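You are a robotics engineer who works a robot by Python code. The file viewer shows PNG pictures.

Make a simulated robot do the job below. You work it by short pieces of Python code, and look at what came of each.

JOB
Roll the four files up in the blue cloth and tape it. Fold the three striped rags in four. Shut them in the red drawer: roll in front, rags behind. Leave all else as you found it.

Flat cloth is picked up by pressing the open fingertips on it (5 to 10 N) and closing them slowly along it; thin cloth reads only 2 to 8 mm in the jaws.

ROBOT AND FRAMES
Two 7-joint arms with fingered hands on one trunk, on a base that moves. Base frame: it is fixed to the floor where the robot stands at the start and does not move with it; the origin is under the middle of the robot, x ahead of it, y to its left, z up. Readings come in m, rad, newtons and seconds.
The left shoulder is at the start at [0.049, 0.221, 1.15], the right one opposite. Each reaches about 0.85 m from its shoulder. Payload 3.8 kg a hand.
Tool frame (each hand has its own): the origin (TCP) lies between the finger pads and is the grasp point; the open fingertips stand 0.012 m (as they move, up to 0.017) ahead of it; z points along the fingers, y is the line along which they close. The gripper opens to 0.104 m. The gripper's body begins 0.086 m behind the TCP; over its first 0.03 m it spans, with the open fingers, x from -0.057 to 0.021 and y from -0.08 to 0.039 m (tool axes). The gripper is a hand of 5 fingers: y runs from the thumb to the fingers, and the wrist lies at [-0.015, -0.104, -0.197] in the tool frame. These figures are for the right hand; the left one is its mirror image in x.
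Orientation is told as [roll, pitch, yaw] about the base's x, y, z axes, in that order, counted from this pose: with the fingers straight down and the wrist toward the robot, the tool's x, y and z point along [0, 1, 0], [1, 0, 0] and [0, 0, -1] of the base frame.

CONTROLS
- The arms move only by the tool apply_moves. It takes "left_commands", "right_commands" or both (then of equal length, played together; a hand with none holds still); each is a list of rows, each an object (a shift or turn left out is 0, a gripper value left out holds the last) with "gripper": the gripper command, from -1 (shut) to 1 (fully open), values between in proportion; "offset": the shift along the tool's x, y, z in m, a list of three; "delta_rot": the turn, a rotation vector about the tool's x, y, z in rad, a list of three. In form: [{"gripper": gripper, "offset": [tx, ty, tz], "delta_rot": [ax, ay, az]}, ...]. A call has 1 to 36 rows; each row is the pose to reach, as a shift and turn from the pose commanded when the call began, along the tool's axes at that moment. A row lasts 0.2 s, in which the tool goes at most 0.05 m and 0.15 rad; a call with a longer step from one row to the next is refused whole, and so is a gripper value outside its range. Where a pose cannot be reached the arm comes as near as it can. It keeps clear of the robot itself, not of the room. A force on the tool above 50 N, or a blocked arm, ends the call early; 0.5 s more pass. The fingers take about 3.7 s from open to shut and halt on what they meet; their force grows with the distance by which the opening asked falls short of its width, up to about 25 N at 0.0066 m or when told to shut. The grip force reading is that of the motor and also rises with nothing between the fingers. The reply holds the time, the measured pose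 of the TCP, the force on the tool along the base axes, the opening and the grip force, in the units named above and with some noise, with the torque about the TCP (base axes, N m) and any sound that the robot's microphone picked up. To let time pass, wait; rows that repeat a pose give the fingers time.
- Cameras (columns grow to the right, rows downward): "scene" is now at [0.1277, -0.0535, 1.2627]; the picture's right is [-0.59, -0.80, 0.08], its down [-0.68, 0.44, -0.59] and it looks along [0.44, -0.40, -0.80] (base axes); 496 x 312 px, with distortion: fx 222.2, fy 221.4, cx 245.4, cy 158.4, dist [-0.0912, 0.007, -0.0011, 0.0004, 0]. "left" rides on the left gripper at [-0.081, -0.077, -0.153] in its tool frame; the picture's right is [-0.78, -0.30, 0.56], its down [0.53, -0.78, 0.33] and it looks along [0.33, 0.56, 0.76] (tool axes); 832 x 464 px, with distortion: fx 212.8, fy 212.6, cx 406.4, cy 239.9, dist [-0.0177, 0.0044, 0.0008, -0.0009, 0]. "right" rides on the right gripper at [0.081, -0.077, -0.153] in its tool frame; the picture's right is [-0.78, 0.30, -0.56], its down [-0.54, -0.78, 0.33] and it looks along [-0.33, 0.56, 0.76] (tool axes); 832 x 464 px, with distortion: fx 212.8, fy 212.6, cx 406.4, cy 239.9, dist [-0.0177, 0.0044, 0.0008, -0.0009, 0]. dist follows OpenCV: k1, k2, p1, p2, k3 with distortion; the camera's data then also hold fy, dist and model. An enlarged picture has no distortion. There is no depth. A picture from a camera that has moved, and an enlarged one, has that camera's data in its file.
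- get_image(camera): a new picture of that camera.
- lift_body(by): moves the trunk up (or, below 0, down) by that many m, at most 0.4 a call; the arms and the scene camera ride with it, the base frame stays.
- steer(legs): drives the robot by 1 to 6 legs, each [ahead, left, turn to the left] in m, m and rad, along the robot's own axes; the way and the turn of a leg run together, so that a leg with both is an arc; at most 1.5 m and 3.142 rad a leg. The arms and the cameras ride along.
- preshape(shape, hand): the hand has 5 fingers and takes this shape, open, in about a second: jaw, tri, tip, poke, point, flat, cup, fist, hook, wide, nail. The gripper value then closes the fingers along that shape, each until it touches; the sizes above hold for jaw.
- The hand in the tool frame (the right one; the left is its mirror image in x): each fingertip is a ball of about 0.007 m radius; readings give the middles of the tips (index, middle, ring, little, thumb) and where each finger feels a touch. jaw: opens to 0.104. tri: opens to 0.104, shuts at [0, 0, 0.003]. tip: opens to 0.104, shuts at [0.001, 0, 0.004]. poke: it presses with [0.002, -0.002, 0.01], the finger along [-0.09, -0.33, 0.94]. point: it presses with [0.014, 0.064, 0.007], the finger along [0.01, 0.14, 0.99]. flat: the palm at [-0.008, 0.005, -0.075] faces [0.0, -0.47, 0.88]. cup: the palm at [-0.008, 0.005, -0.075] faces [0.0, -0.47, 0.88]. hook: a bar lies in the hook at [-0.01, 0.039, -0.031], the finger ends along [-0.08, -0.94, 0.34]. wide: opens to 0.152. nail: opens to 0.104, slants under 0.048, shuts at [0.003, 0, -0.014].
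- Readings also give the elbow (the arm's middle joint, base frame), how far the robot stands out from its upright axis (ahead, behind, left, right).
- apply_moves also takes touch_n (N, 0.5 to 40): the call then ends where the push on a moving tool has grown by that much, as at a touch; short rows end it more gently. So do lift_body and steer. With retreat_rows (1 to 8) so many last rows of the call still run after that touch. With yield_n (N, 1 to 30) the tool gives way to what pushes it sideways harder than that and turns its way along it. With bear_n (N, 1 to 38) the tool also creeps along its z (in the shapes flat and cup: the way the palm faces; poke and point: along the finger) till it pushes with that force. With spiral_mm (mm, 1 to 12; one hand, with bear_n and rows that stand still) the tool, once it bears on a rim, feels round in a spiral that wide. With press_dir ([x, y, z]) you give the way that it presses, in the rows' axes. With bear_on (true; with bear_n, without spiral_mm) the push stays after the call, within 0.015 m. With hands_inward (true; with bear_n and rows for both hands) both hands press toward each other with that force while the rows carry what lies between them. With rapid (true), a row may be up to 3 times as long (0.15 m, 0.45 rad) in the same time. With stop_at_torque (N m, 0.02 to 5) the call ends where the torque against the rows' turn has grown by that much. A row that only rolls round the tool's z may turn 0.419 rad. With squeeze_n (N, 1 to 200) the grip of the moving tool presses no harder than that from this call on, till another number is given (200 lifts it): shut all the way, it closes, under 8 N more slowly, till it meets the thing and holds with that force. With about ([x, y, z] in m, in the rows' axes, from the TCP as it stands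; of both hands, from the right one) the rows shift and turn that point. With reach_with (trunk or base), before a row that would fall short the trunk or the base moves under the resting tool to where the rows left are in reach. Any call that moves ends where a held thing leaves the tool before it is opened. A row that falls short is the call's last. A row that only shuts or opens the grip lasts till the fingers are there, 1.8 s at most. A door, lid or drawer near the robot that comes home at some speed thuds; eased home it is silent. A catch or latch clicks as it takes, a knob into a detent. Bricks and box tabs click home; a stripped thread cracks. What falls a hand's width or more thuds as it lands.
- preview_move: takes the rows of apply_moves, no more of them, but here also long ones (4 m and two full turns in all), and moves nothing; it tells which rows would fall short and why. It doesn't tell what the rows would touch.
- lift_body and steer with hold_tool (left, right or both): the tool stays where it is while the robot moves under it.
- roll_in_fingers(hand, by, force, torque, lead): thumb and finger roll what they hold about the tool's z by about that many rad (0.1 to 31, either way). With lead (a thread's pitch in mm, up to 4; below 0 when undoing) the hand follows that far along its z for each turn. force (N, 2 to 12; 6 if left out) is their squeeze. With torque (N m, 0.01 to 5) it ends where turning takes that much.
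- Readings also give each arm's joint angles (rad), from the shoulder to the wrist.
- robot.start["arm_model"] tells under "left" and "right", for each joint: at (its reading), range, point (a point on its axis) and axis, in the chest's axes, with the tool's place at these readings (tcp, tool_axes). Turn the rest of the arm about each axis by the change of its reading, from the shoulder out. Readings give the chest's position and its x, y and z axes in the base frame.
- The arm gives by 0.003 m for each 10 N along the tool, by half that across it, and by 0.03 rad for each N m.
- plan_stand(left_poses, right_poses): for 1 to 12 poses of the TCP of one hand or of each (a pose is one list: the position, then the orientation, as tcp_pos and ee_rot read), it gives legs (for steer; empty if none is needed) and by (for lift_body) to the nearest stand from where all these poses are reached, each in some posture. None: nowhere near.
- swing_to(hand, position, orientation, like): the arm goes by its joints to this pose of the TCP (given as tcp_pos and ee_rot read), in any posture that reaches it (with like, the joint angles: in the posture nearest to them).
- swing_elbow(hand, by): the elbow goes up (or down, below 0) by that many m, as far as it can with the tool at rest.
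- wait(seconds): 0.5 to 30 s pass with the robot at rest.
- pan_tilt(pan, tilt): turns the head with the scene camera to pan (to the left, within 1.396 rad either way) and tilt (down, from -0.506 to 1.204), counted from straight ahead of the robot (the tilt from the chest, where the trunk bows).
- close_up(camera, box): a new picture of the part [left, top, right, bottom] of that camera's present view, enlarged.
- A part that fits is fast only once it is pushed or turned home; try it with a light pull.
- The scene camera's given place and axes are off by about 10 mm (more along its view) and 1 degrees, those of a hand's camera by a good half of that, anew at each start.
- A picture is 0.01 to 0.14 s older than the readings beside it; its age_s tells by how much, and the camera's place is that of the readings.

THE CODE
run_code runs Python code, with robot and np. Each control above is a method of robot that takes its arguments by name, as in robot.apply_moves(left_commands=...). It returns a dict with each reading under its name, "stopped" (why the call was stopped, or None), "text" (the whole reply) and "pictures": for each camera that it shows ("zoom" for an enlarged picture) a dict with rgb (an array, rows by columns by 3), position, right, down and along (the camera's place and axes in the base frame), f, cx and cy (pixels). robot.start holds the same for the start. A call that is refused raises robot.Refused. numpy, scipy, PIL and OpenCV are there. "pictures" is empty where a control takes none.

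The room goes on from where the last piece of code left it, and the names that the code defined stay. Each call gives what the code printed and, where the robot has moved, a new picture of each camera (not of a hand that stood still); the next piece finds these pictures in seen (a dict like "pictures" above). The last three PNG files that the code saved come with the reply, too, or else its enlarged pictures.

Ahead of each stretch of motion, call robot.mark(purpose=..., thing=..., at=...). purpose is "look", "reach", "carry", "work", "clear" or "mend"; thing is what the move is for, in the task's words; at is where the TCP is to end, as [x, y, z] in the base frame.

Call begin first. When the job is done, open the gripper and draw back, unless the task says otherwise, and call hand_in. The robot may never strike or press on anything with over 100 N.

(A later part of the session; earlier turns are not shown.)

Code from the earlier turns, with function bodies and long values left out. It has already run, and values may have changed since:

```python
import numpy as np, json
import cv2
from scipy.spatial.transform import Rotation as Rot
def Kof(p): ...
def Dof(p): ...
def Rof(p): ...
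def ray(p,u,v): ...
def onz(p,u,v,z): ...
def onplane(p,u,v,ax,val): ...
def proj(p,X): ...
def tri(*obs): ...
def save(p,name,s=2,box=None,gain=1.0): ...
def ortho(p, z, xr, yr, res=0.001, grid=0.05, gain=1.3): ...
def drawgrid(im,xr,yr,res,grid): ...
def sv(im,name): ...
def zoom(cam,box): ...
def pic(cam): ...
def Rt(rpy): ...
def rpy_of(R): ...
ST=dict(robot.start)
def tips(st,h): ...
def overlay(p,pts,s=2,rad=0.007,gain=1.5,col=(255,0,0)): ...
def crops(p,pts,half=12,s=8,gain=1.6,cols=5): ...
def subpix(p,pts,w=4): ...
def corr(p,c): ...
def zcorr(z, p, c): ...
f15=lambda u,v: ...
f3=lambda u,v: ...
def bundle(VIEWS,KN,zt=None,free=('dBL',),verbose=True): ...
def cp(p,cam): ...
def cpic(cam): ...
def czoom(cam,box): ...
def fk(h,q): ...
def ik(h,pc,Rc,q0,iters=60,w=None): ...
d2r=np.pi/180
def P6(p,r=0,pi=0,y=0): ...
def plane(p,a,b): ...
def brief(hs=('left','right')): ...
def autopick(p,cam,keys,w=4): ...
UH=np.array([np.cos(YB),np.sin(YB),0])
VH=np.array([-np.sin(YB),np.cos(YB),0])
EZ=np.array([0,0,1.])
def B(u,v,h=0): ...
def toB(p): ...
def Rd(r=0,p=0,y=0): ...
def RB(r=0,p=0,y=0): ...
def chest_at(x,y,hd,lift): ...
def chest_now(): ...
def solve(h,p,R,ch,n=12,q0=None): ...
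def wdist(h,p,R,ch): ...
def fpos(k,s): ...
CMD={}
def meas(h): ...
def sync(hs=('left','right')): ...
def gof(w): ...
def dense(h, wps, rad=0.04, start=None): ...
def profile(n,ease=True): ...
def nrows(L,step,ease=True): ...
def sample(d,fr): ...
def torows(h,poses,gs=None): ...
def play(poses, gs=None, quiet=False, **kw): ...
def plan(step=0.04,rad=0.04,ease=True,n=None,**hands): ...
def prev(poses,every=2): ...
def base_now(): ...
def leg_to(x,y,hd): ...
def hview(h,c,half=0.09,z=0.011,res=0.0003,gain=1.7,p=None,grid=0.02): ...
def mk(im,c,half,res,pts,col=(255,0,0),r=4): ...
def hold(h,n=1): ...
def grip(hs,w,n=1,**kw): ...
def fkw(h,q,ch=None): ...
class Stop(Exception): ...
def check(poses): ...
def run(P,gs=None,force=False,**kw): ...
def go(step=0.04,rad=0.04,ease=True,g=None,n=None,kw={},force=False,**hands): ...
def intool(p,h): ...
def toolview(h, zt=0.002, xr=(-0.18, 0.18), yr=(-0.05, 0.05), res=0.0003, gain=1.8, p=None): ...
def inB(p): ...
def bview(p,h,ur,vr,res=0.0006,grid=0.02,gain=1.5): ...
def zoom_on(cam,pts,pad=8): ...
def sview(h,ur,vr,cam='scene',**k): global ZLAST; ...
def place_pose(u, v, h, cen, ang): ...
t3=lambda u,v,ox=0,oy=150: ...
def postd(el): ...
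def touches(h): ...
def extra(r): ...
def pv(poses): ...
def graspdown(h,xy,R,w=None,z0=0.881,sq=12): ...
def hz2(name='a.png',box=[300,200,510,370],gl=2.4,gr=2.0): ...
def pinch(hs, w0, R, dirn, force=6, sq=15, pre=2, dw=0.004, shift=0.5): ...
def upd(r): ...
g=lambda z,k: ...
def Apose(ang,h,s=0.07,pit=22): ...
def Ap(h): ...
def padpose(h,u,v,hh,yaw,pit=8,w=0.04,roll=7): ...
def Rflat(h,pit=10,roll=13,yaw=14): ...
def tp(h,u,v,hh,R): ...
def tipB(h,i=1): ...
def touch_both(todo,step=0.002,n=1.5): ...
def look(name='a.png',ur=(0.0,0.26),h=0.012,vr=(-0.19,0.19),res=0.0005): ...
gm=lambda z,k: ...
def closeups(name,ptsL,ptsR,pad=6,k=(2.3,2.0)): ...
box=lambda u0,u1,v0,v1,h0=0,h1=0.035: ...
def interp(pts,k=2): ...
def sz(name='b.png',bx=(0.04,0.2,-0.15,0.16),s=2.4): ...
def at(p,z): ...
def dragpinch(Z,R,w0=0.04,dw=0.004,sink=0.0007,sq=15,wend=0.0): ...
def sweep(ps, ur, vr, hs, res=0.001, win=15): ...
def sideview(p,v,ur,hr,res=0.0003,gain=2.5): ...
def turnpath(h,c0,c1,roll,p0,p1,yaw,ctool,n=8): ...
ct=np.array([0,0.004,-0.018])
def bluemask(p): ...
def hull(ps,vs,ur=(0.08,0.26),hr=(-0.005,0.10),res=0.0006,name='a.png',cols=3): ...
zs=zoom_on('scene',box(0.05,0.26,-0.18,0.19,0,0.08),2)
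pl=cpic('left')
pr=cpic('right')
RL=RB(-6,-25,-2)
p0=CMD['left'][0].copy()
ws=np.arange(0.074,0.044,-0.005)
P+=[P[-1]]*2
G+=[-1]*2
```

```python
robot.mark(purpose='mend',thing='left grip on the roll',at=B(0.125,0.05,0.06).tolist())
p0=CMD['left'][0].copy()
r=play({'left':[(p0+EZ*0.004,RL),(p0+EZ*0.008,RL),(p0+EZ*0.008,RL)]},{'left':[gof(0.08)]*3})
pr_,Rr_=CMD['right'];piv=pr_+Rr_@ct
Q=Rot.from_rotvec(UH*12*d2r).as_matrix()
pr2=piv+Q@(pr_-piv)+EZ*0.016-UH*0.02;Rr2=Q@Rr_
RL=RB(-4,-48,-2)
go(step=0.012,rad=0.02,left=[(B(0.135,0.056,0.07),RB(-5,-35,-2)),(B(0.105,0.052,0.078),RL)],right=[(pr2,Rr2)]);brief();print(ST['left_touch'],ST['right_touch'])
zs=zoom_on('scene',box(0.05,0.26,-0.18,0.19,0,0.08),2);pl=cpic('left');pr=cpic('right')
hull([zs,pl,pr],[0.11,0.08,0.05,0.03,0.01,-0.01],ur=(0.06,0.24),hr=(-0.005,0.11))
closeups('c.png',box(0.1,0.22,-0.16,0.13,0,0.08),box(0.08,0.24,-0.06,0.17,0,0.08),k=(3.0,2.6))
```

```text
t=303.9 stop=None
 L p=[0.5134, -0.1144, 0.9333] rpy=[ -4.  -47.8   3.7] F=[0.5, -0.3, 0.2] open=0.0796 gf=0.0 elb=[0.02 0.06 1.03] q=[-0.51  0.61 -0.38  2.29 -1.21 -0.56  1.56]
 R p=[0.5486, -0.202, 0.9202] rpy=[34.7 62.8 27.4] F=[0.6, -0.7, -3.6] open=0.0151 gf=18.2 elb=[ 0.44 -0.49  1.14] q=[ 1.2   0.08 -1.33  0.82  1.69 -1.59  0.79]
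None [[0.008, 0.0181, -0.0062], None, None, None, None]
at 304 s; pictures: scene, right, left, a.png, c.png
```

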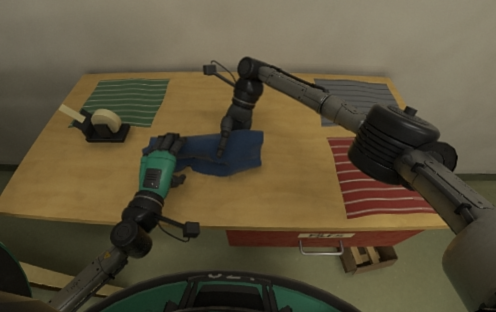

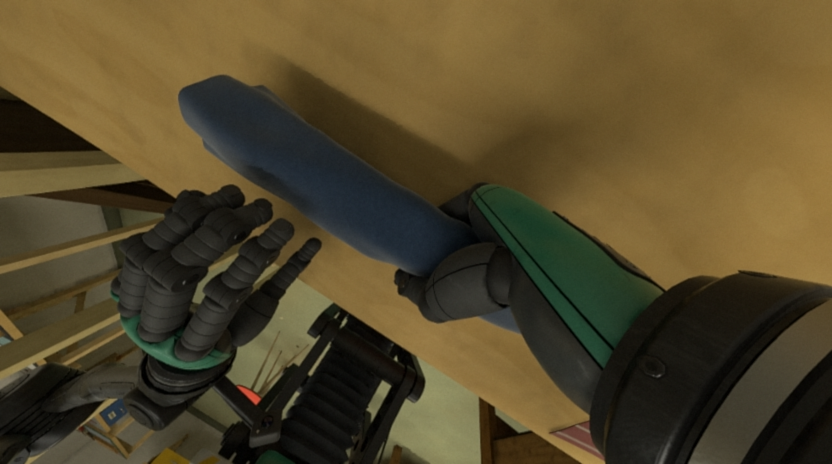

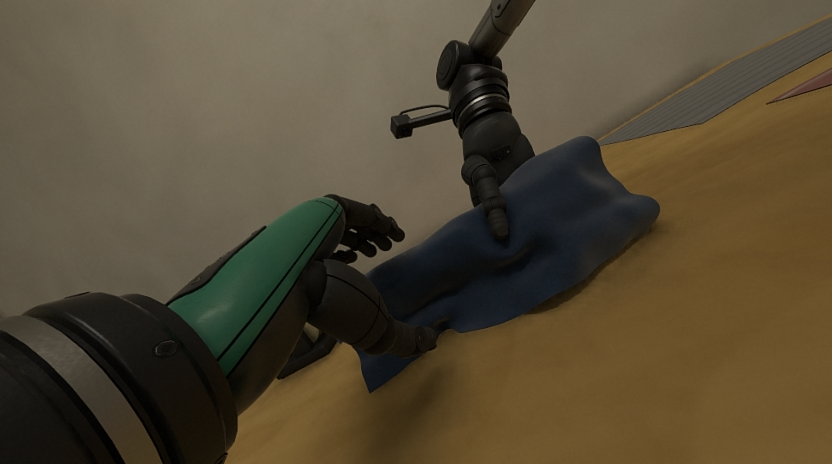

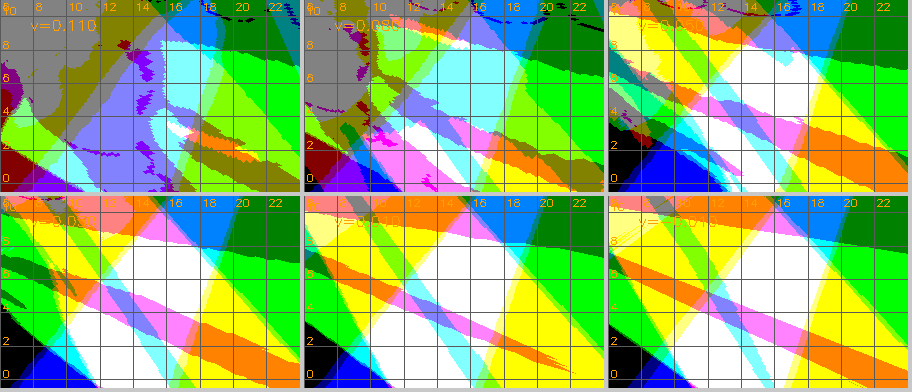

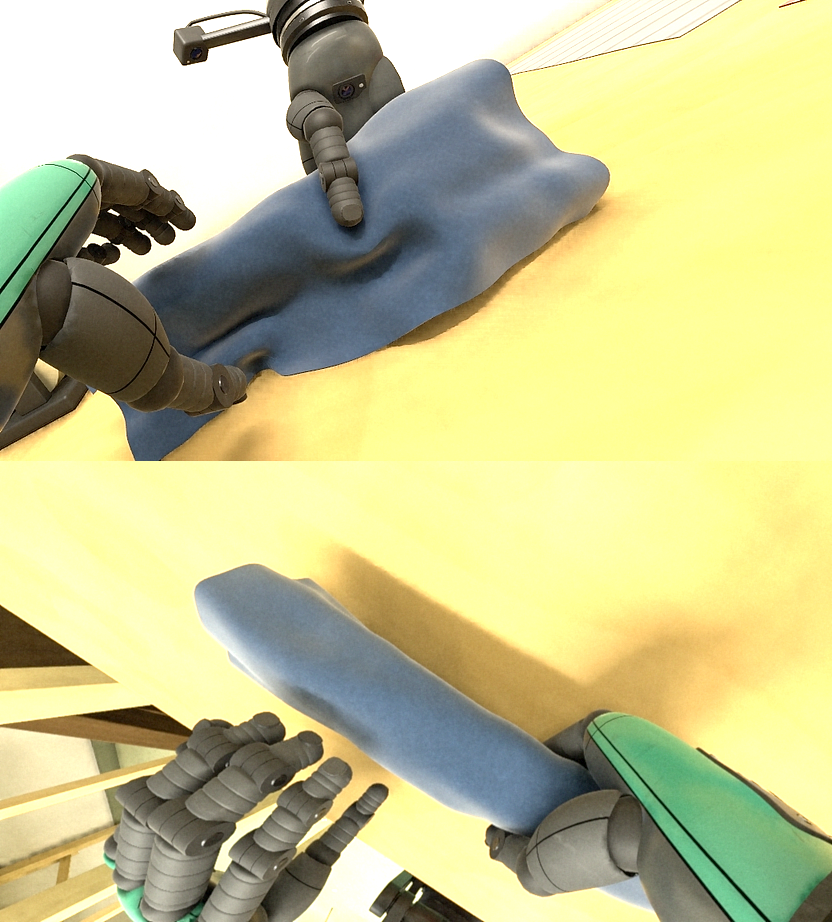

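```python
robot.mark(purpose='reach',thing='roll of blue cloth',at=B(0.166,0.048,0.05).tolist())
pt=B(0.166,0.048,0.0505)
go(step=0.012,rad=0.02,left=[(B(0.135,0.05,0.072),RL),(pt,RL)],g={'left':0.074});brief(['left']);print(ST['left_touch'])
closeups('b.png',box(0.1,0.22,-0.16,0.13,0,0.08),box(0.08,0.24,-0.06,0.17,0,0.08),k=(3.0,2.6))
ws=np.arange(0.068,0.044,-0.006)
r=play({'left':hold('left',len(ws)+3)},{'left':[gof(w) for w in ws]+[-1]*3},squeeze_n=12);brief();print(ST['left_touch'],ST['right_touch'])
print(np.round([toB(t) for t in tips(ST,'left')],4).tolist())
closeups('c.png',box(0.1,0.22,-0.16,0.13,0,0.08),box(0.08,0.24,-0.06,0.17,0,0.08),k=(3.0,2.6))
```

```text
t=305.9 stop=None
 L p=[0.5748, -0.1126, 0.9061] rpy=[ -4.1 -47.8   3.7] F=[0.4, -0.5, 0.4] open=0.0734 gf=0.1 elb=[0.07 0.05 1.  ] q=[-0.28  0.53 -0.43  2.07 -1.14 -0.5   1.53]
None
  > left_mean force: [0.87, -0.37, 0.43]
  > right_mean force: [0.19, -0.67, -3.73]
t=309.3 stop=None
 L p=[0.5747, -0.1126, 0.9062] rpy=[ -4.1 -47.8   3.7] F=[0.5, -0.4, 0.9] open=0.0202 gf=11.7 elb=[0.07 0.05 1.  ] q=[-0.28  0.53 -0.43  2.07 -1.14 -0.5   1.54]
 R p=[0.5487, -0.202, 0.92] rpy=[34.6 62.9 27.4] F=[0.5, -0.7, -4.1] open=0.0146 gf=18.3 elb=[ 0.44 -0.49  1.14] q=[ 1.2   0.07 -1.33  0.82  1.69 -1.59  0.79]
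None [[0.0076, 0.0175, -0.0059], None, None, None, None]
[[0.1766, 0.0425, 0.058], [0.1778, 0.0599, 0.057], [0.1763, 0.0758, 0.0574], [0.1698, 0.0922, 0.067], [0.1594, 0.0478, 0.0427]]
at 310 s; pictures: scene, left, b.png, c.png
```

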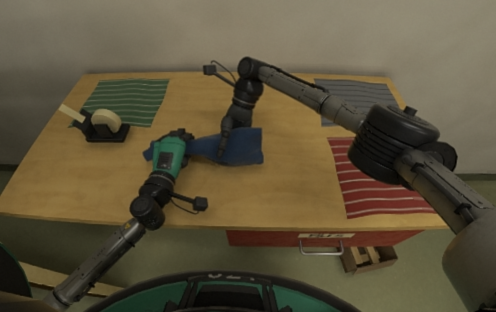

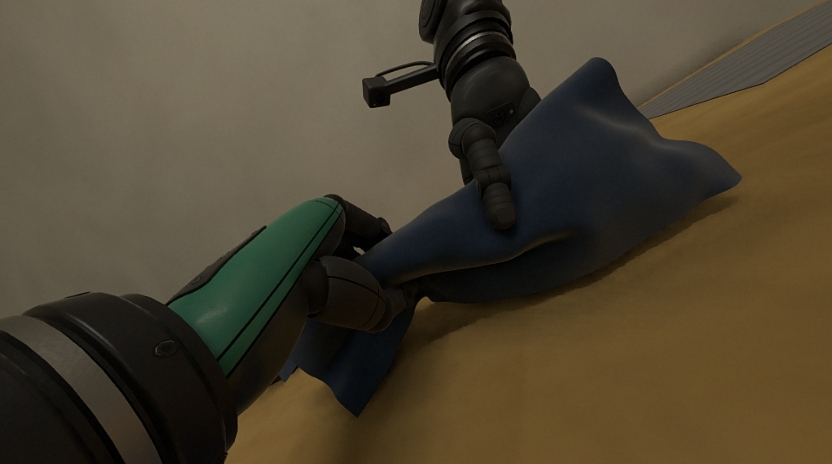

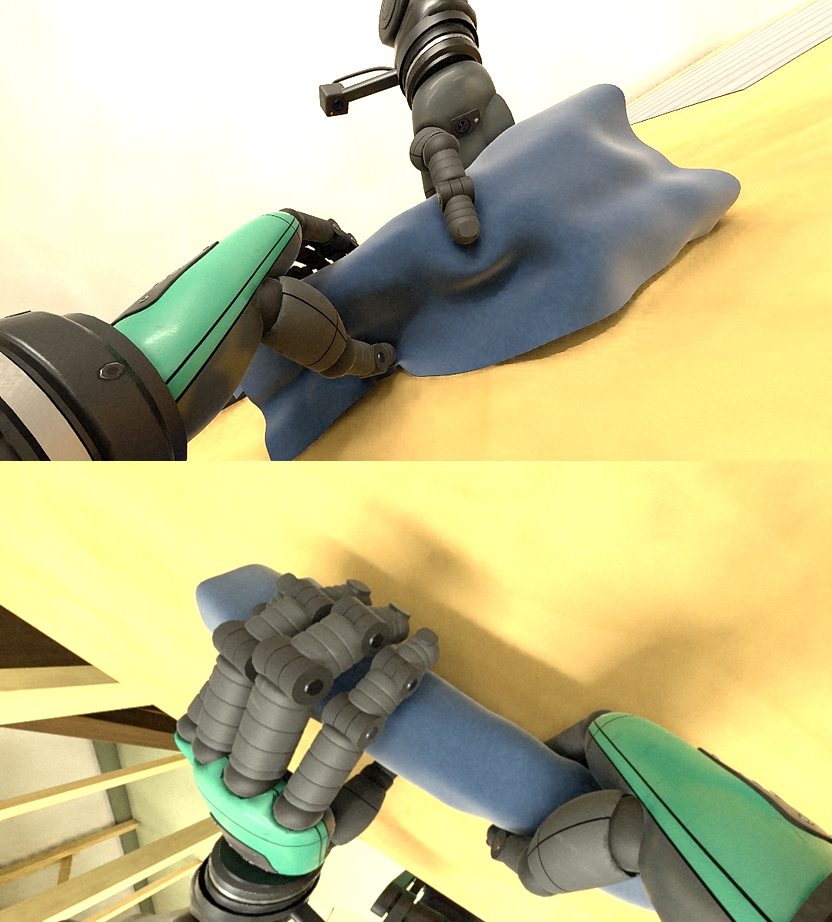

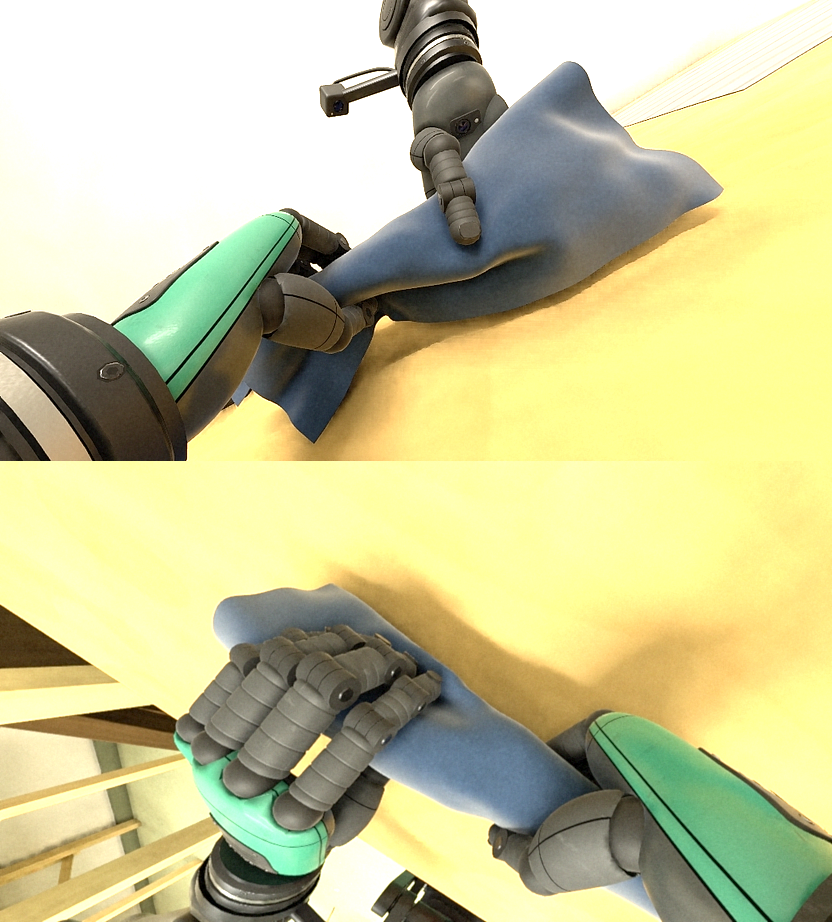

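```python
r=play({'left':hold('left',2)},{'left':[-1]*2},squeeze_n=18)
robot.mark(purpose='clear',thing='roll of blue cloth (handed to the left hand)',at=B(0.205,-0.05,0.08).tolist())
grip('right',0.07,1);brief()
closeups('b.png',box(0.1,0.22,-0.16,0.13,0,0.08),box(0.08,0.24,-0.06,0.17,0,0.08),k=(3.0,2.6))
print(toB(CMD['right'][0]),ST['left_ft_torque'])
```

```text
> left_mean force: [0.08, 0.06, 0.69]
  > right_mean force: [0.77, -0.94, -3.81]
  > left_mean force: [-0.62, -0.42, 0.35]
  > right_mean force: [1.56, -0.55, -2.36]
t=312.1 stop=None
 L p=[0.5747, -0.1126, 0.9058] rpy=[ -3.9 -47.8   3.4] F=[-0.9, -0.3, 0.3] open=0.0080 gf=18.3 elb=[0.07 0.05 1.  ] q=[-0.28  0.53 -0.43  2.07 -1.14 -0.5   1.54]
 R p=[0.5491, -0.202, 0.9202] rpy=[35.3 62.5 28. ] F=[1.9, -0.6, -2.0] open=0.0729 gf=0.0 elb=[ 0.44 -0.49  1.14] q=[ 1.2   0.08 -1.33  0.83  1.69 -1.59  0.78]
[ 0.1303 -0.0375  0.0628] [0.04, 0.08, -0.02]
at 314 s; pictures: scene, right, left, b.png
```

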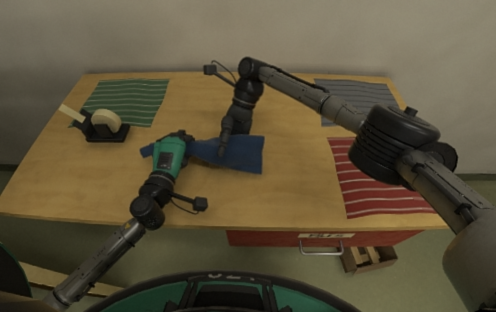

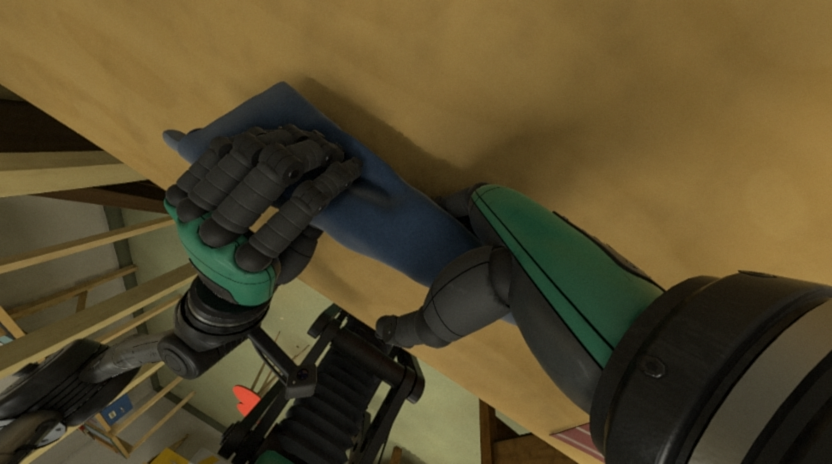

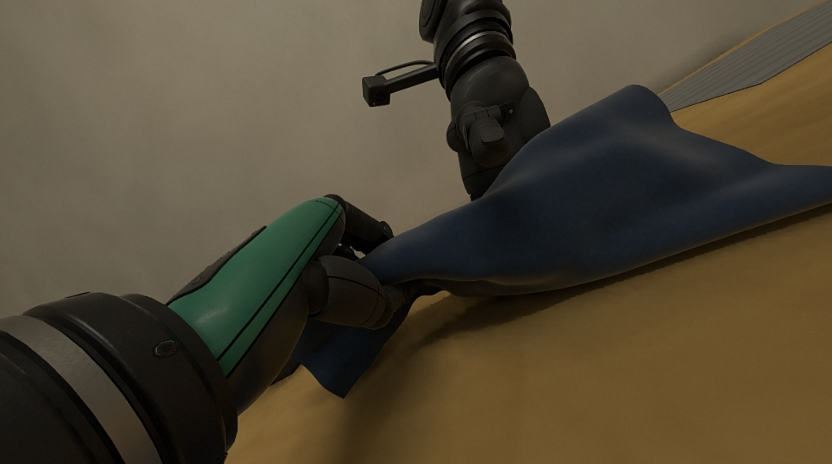

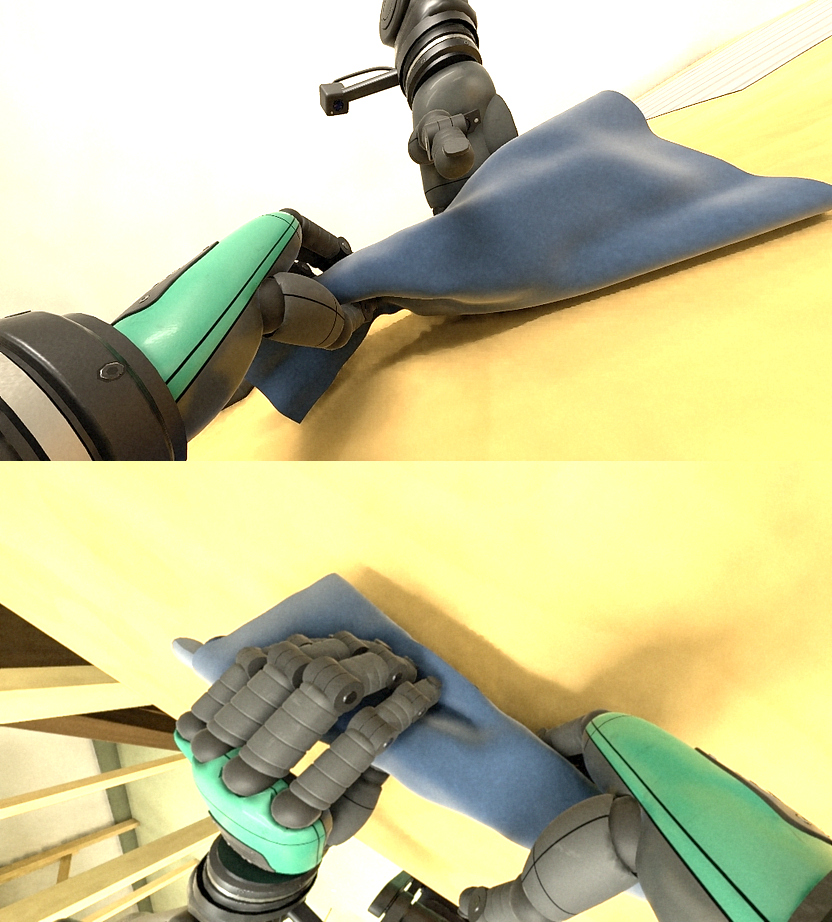

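```python
Z=sz('b.png',(0.03,0.24,-0.18,0.19),2)
zs=zoom_on('scene',box(0.03,0.26,-0.18,0.19,0,0.08),2);pl=cpic('left');pr=cpic('right')
hull([zs,pl,pr],[0.12,0.02,-0.01,-0.07,-0.10,-0.13],ur=(0.05,0.23),hr=(-0.005,0.11))
sv(np.vstack([gm(pl,3.2),gm(pr,2.4)]),'c.png')
for h in CMD: print(np.round([toB(t) for t in tips(ST,h)],4).tolist())
```

```text
[[0.1721, 0.042, 0.0525], [0.174, 0.0598, 0.0521], [0.1712, 0.0774, 0.0516], [0.1658, 0.0922, 0.0611], [0.1611, 0.0488, 0.0443]]
[[0.1487, -0.0227, 0.0207], [0.1432, -0.0391, 0.0208], [0.1434, -0.0566, 0.0162], [0.1545, -0.071, 0.0172], [0.1096, -0.0442, 0.0996]]
at 314 s; pictures: b.png, a.png, c.png
```

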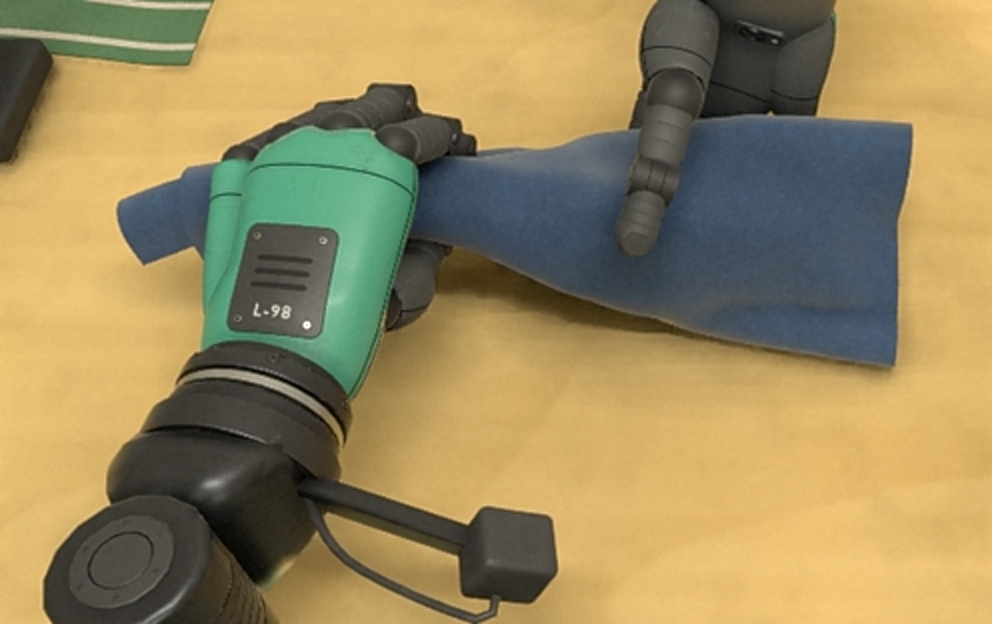

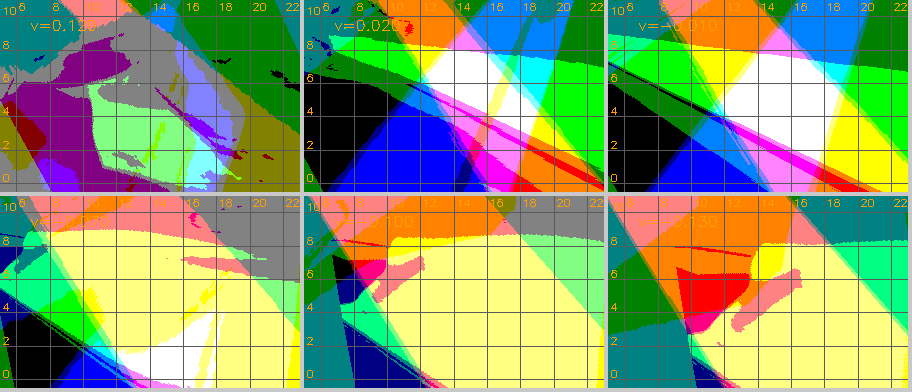

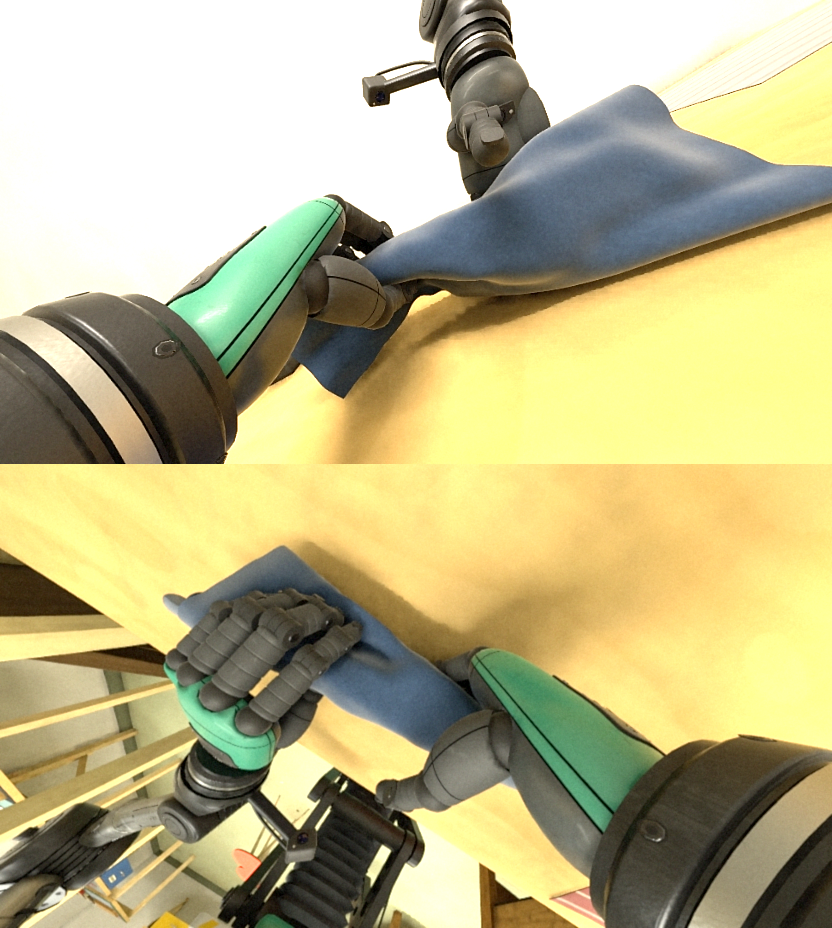

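```python
robot.mark(purpose='mend',thing='lay the roll down to gather it again',at=B(0.21,-0.05,0.07).tolist())
def tippose(u,v,hh,R,w=0.073,h='right'):
    s=1 if h=='left' else -1
    return B(u,v,hh)-R@np.array([s*0.011,w/2+0.0075,0.004]),R
pr_,Rr_=CMD['right']
W=[(pr_+UH*0.02-EZ*0.001,Rr_),tippose(0.20,-0.045,0.016,RB(14,50,4)),tippose(0.235,-0.05,0.018,RB(10,35,0)),tippose(0.25,-0.055,0.04,RB(8,25,-2))]
WL=[(B(0.158,0.048,0.044),RB(-4,-38,-2)),(B(0.15,0.048,0.028),RB(-4,-15,-2))]
go(step=0.01,rad=0.02,right=W,left=WL);brief();print(ST['left_touch'],ST['right_touch'])
Z=sz('b.png',(0.03,0.24,-0.18,0.19),2)
closeups('c.png',box(0.06,0.22,-0.16,0.13,0,0.06),box(0.06,0.24,-0.16,0.17,0,0.06),k=(3.0,2.6))
```

```text
t=320.0 stop=None
 L p=[0.5586, -0.1142, 0.8842] rpy=[ -3.8 -15.    3.6] F=[0.4, -0.3, 0.4] open=0.0075 gf=17.9 elb=[0.15 0.11 1.03] q=[ 0.07  0.75 -0.58  2.18 -0.03 -1.03  0.95]
 R p=[0.6319, -0.2005, 0.9219] rpy=[ 8.3 24.7  3.5] F=[0.2, -0.4, -0.4] open=0.0724 gf=0.1 elb=[ 0.46 -0.53  1.19] q=[ 1.39  0.22 -1.58  1.26  1.23 -1.25  1.2 ]
None None
at 320 s; pictures: scene, right, left, b.png, c.png
```

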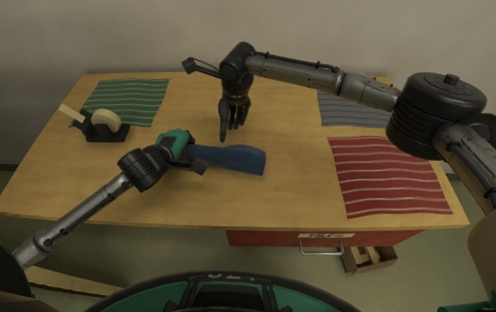

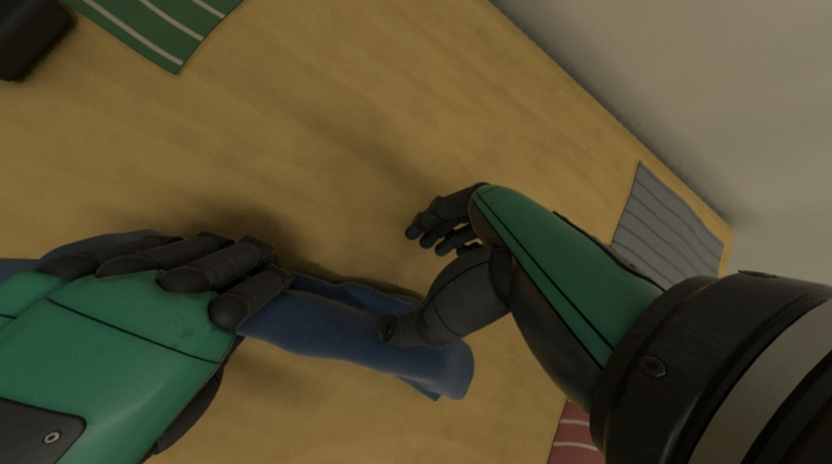

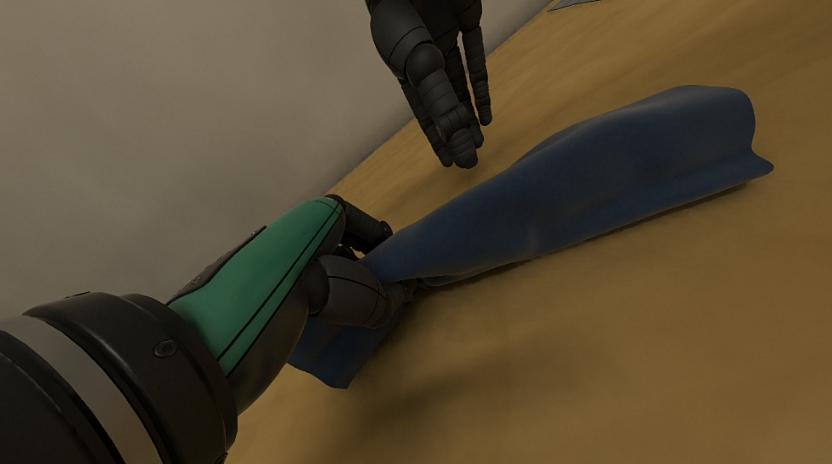

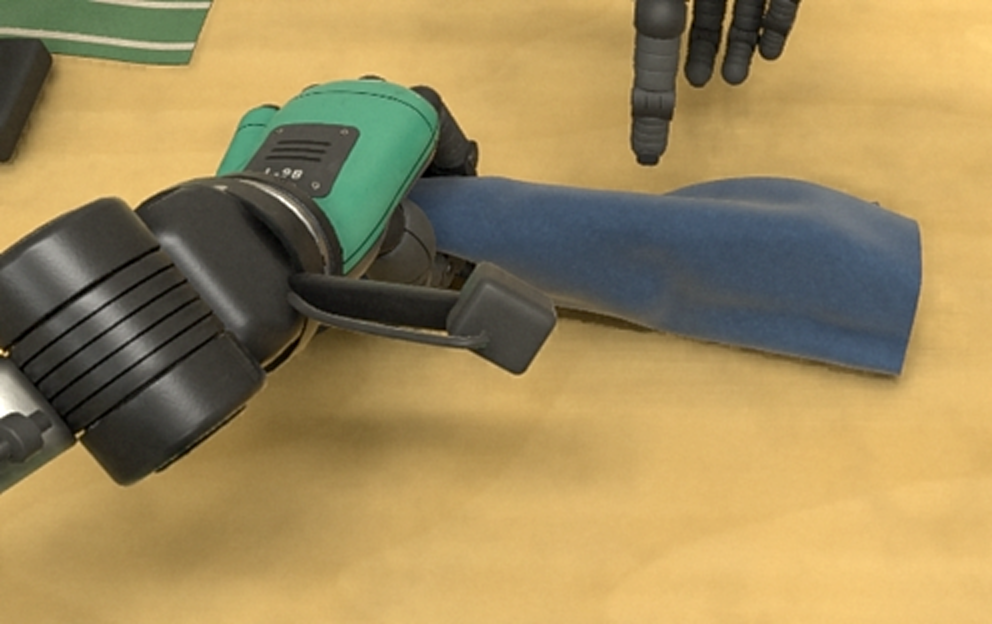

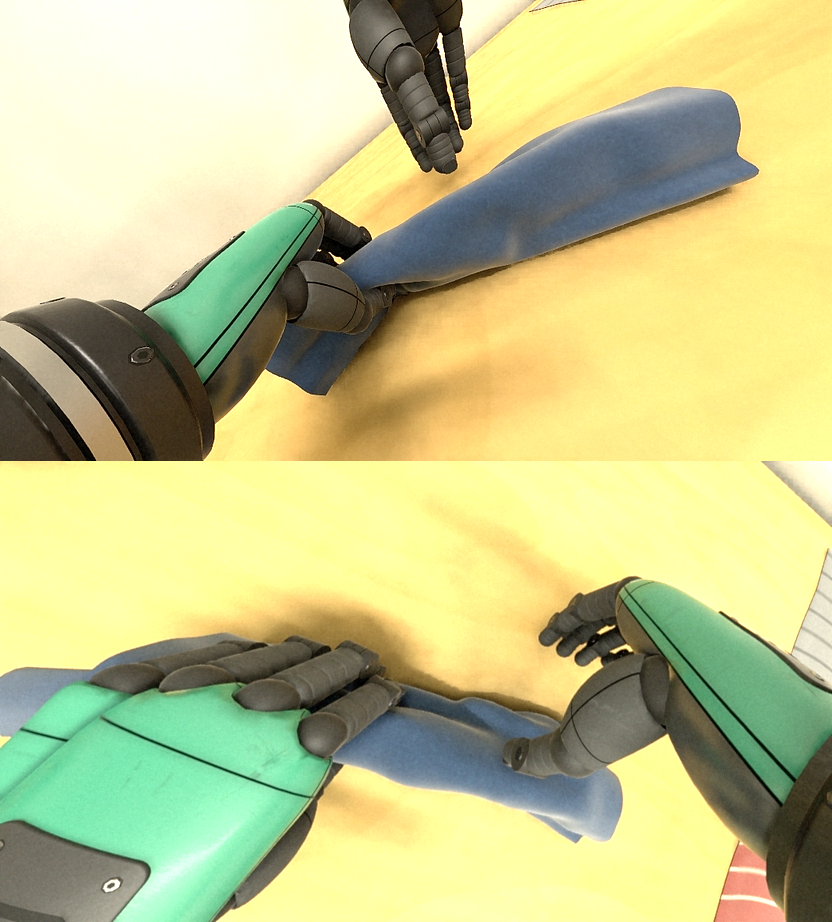

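```python
robot.mark(purpose='work',thing='roll the files up in the blue cloth',at=B(0.14,0.048,0.03).tolist())
ctl=np.array([0,0,-0.008]);c0=toB(CMD['left'][0]+CMD['left'][1]@ctl)
n=18
PR=plan(0.02,0.03,True,n,right=[(B(0.205,-0.14,0.085),RB(8,15,-4)),(B(0.15,-0.175,0.10),RB(8,-8,-6)),(B(0.115,-0.15,0.10),RB(8,-18,-8))])['right']
PL=plan(0.02,0.0,True,n-6,left=turnpath('left',c0,[0.15,c0[1],0.037],-4,-15,48,-2,ctl))['left']
r=run({'left':hold('left',6)+PL,'right':PR});brief()
Z=sz('b.png',(0.03,0.24,-0.18,0.19),2)
closeups('c.png',box(0.06,0.22,-0.16,0.17,0,0.06),box(0.06,0.22,-0.16,0.17,0,0.06),k=(2.6,2.6))
```

```text
t=324.4 stop=None
 L p=[0.5527, -0.1144, 0.8876] rpy=[-4.1 48.5  3.4] F=[0.1, 0.0, 0.4] open=0.0073 gf=18.0 elb=[0.32 0.03 1.06] q=[ 0.75  0.41 -0.67  1.37  0.86 -1.9   0.56]
 R p=[0.5433, -0.3156, 0.9579] rpy=[  8.2 -18.4  -2.6] F=[-0.3, 0.0, -0.2] open=0.0724 gf=0.2 elb=[ 0.42 -0.67  1.18] q=[ 1.3   0.72 -1.82  2.32  0.11 -1.56  1.92]
at 325 s; pictures: scene, right, left, b.png, c.png
```

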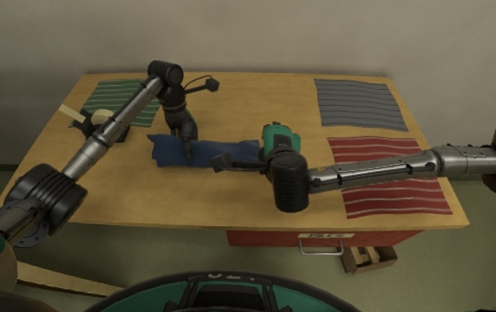

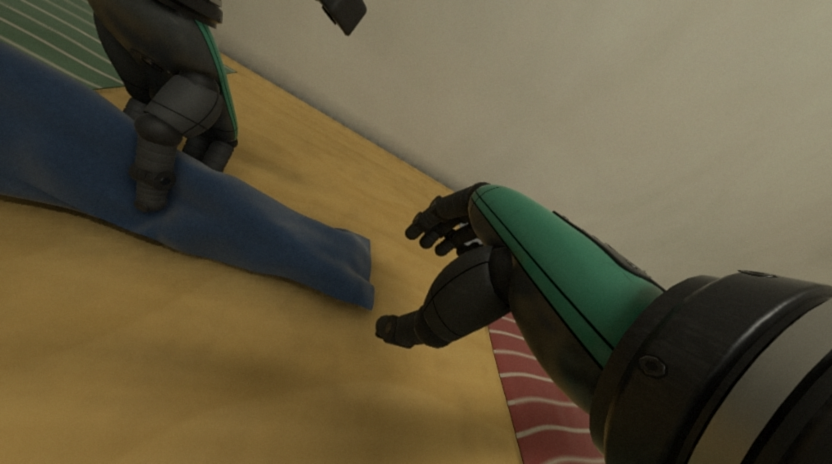

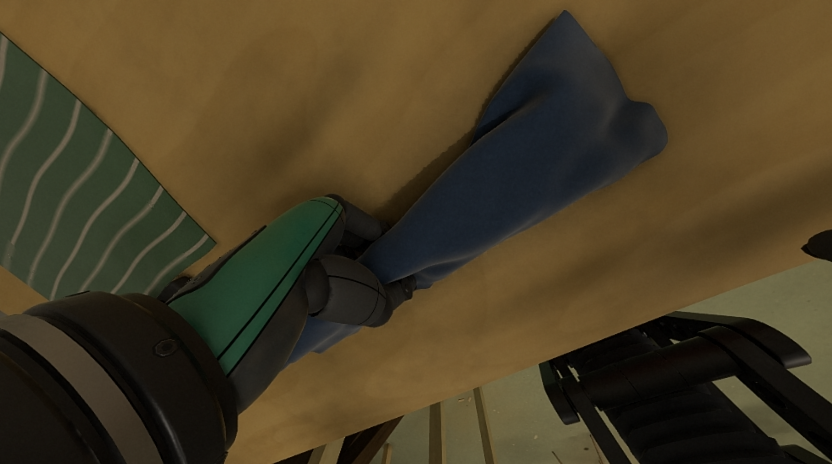

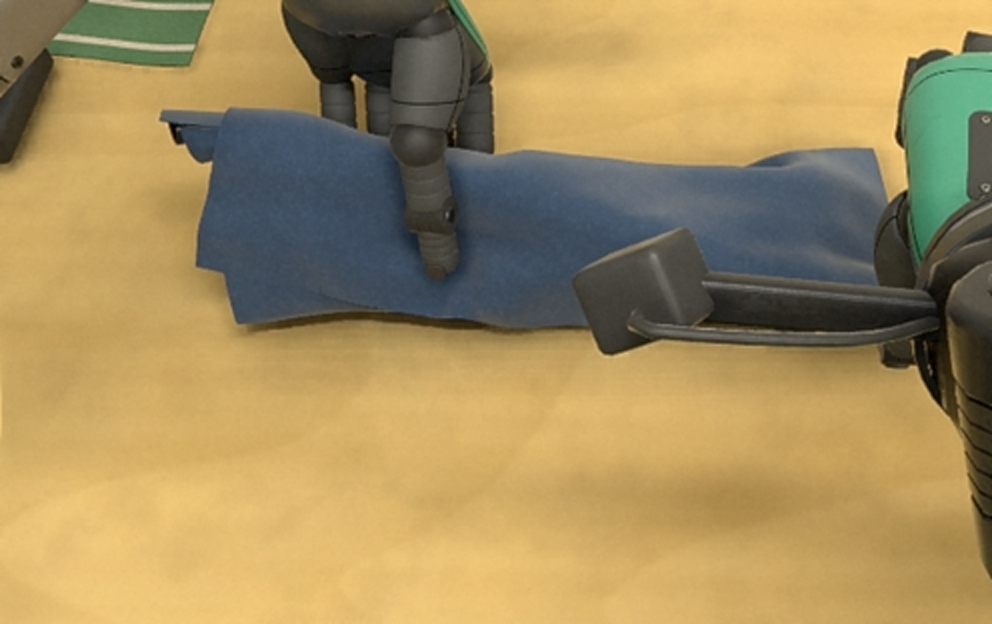

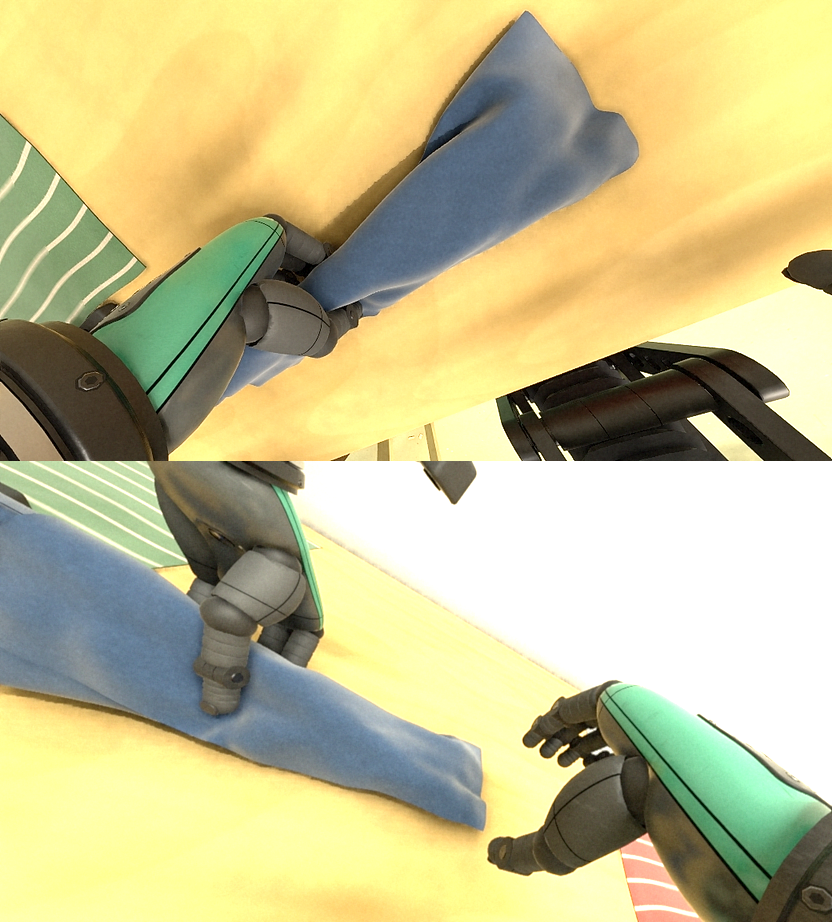

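```python
zs=zoom_on('scene',box(0.03,0.26,-0.18,0.19,0,0.08),2);pl=cpic('left');pr=cpic('right')
hull([zs,pl,pr],[0.0,-0.03,-0.05,-0.07,-0.10,-0.13],ur=(0.05,0.23),hr=(-0.005,0.09))
a=bview(zoom_on('left',box(0.06,0.24,-0.18,0.04,0,0.04)),0.012,(0.06,0.24),(-0.19,0.05),res=0.0003,gain=2.6);sv(a,'b.png')
closeups('c.png',box(0.09,0.21,-0.17,-0.02,0,0.04),box(0.1,0.17,-0.04,0.17,0,0.05),k=(3,3.4))
```

```text
at 325 s; pictures: a.png, b.png, c.png
```

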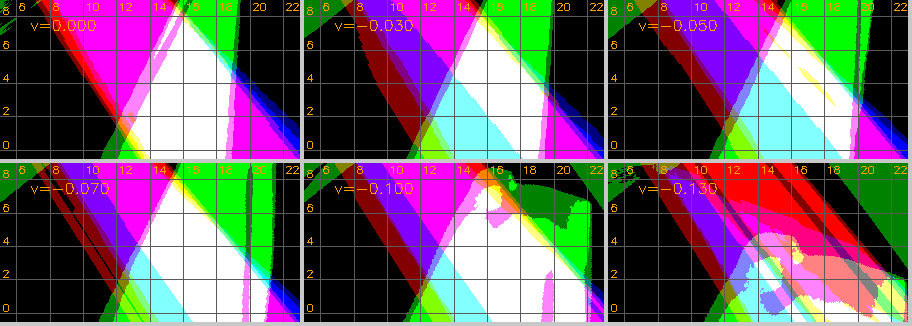

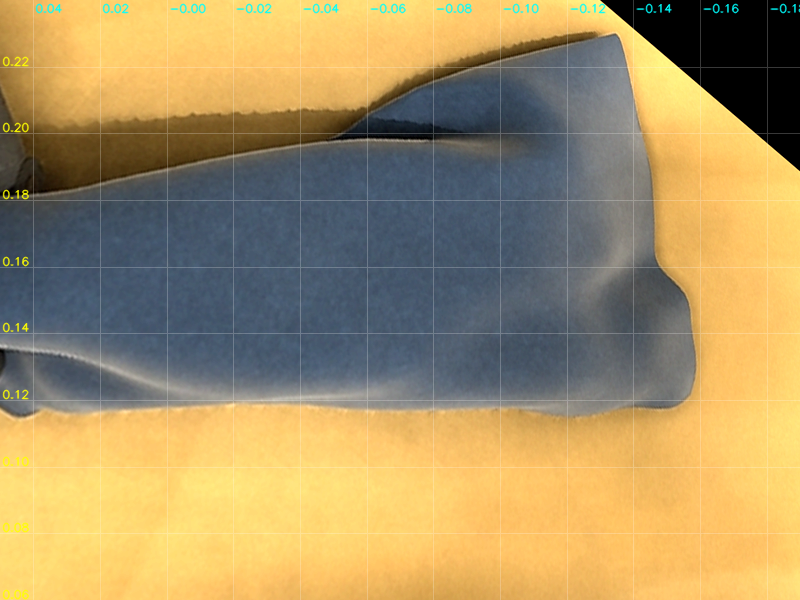

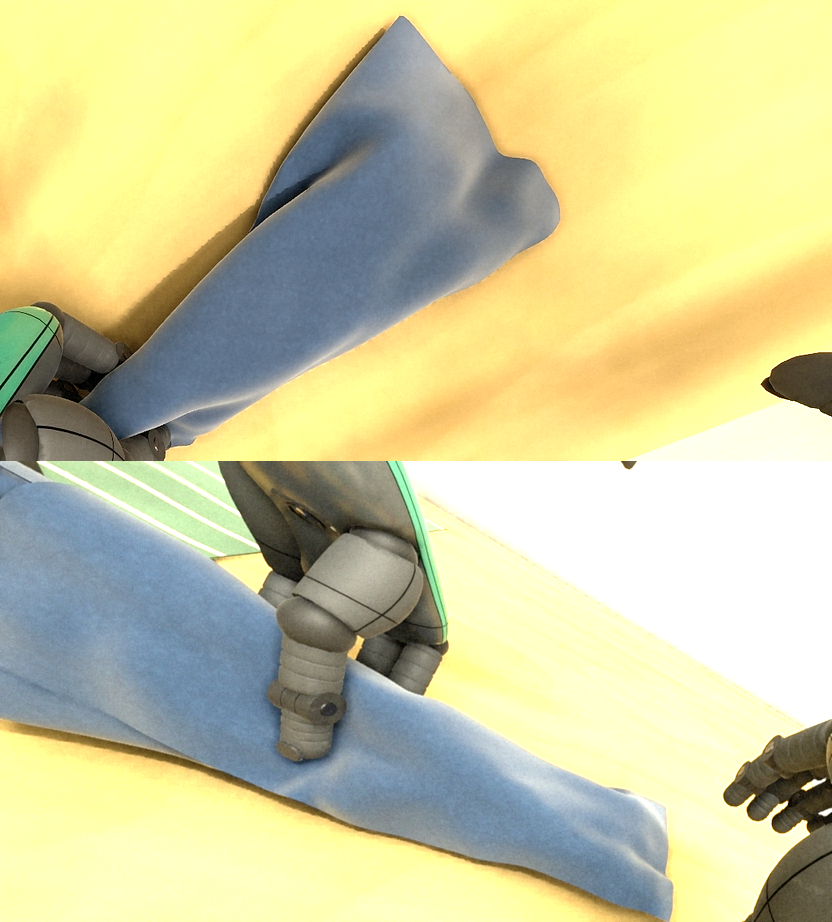

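```python
RR=RB(8,-6,-3);pR=B(0.157,-0.036,0)
robot.mark(purpose='reach',thing='roll of blue cloth',at=at(pR,0.876).tolist())
c0=toB(CMD['left'][0]+CMD['left'][1]@ctl);n=16
PR=plan(0.02,0.025,True,n,right=[(B(0.15,-0.11,0.06),RB(8,-10,-4)),(B(0.157,-0.05,0.04),RR),(B(0.157,-0.036,0.026),RR)])['right']
PL=plan(0.02,0.0,True,6,left=turnpath('left',c0,[0.153,c0[1],0.039],-4,48,62,-2,ctl,3))['left']
r=run({'left':PL+[PL[-1]]*(n-6),'right':PR},{'right':[gof(0.096)]*n});brief()
r=go(step=0.002,right=[(at(pR,0.872),RR)],ease=False,kw=dict(touch_n=2.0));brief(['right']);print(ST['right_touch'])
print(np.round([toB(t) for t in tips(ST,'right')],4).tolist())
closeups('c.png',box(0.08,0.23,-0.16,0.08,0,0.06),box(0.08,0.22,-0.10,0.17,0,0.06),k=(2.8,2.8))
```

```text
t=328.7 stop=None
 L p=[0.5544, -0.1147, 0.8912] rpy=[-3.8 62.3  3.7] F=[-0.3, 0.0, 0.5] open=0.0073 gf=18.5 elb=[0.36 0.02 1.1 ] q=[ 0.97  0.35 -0.9   1.02  1.1  -1.93  0.53]
 R p=[0.5755, -0.1985, 0.884] rpy=[ 7.9 -6.   2.2] F=[-0.1, -0.1, 0.0] open=0.0930 gf=0.0 elb=[ 0.45 -0.57  1.14] q=[ 1.24  0.33 -1.75  1.79  0.36 -1.33  1.81]
  > stopped in row 7 (right hand): the force on the tool changed by as much as was asked; the commanded pose now lies on the row's line, as far along as the tool got
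t=330.7 stop=stopped in row 7 (right hand): the force on the tool changed by as much as was asked; the commanded pose now lies on the row's line, as far along as the tool got
 R p=[0.5753, -0.1976, 0.875] rpy=[ 7.9 -6.   2.2] F=[-0.1, -0.2, 0.2] open=0.0930 gf=0.0 elb=[ 0.44 -0.56  1.14] q=[ 1.22  0.33 -1.76  1.77  0.35 -1.32  1.82]
[None, None, None, None, [-0.0005, -0.0559, 0.0099]]
[[0.2127, -0.0319, 0.02], [0.2119, -0.0492, 0.0166], [0.2108, -0.0658, 0.0186], [0.2058, -0.0834, 0.0335], [0.1016, -0.0325, 0.0098]]
at 331 s; pictures: scene, right, left, c.png
```

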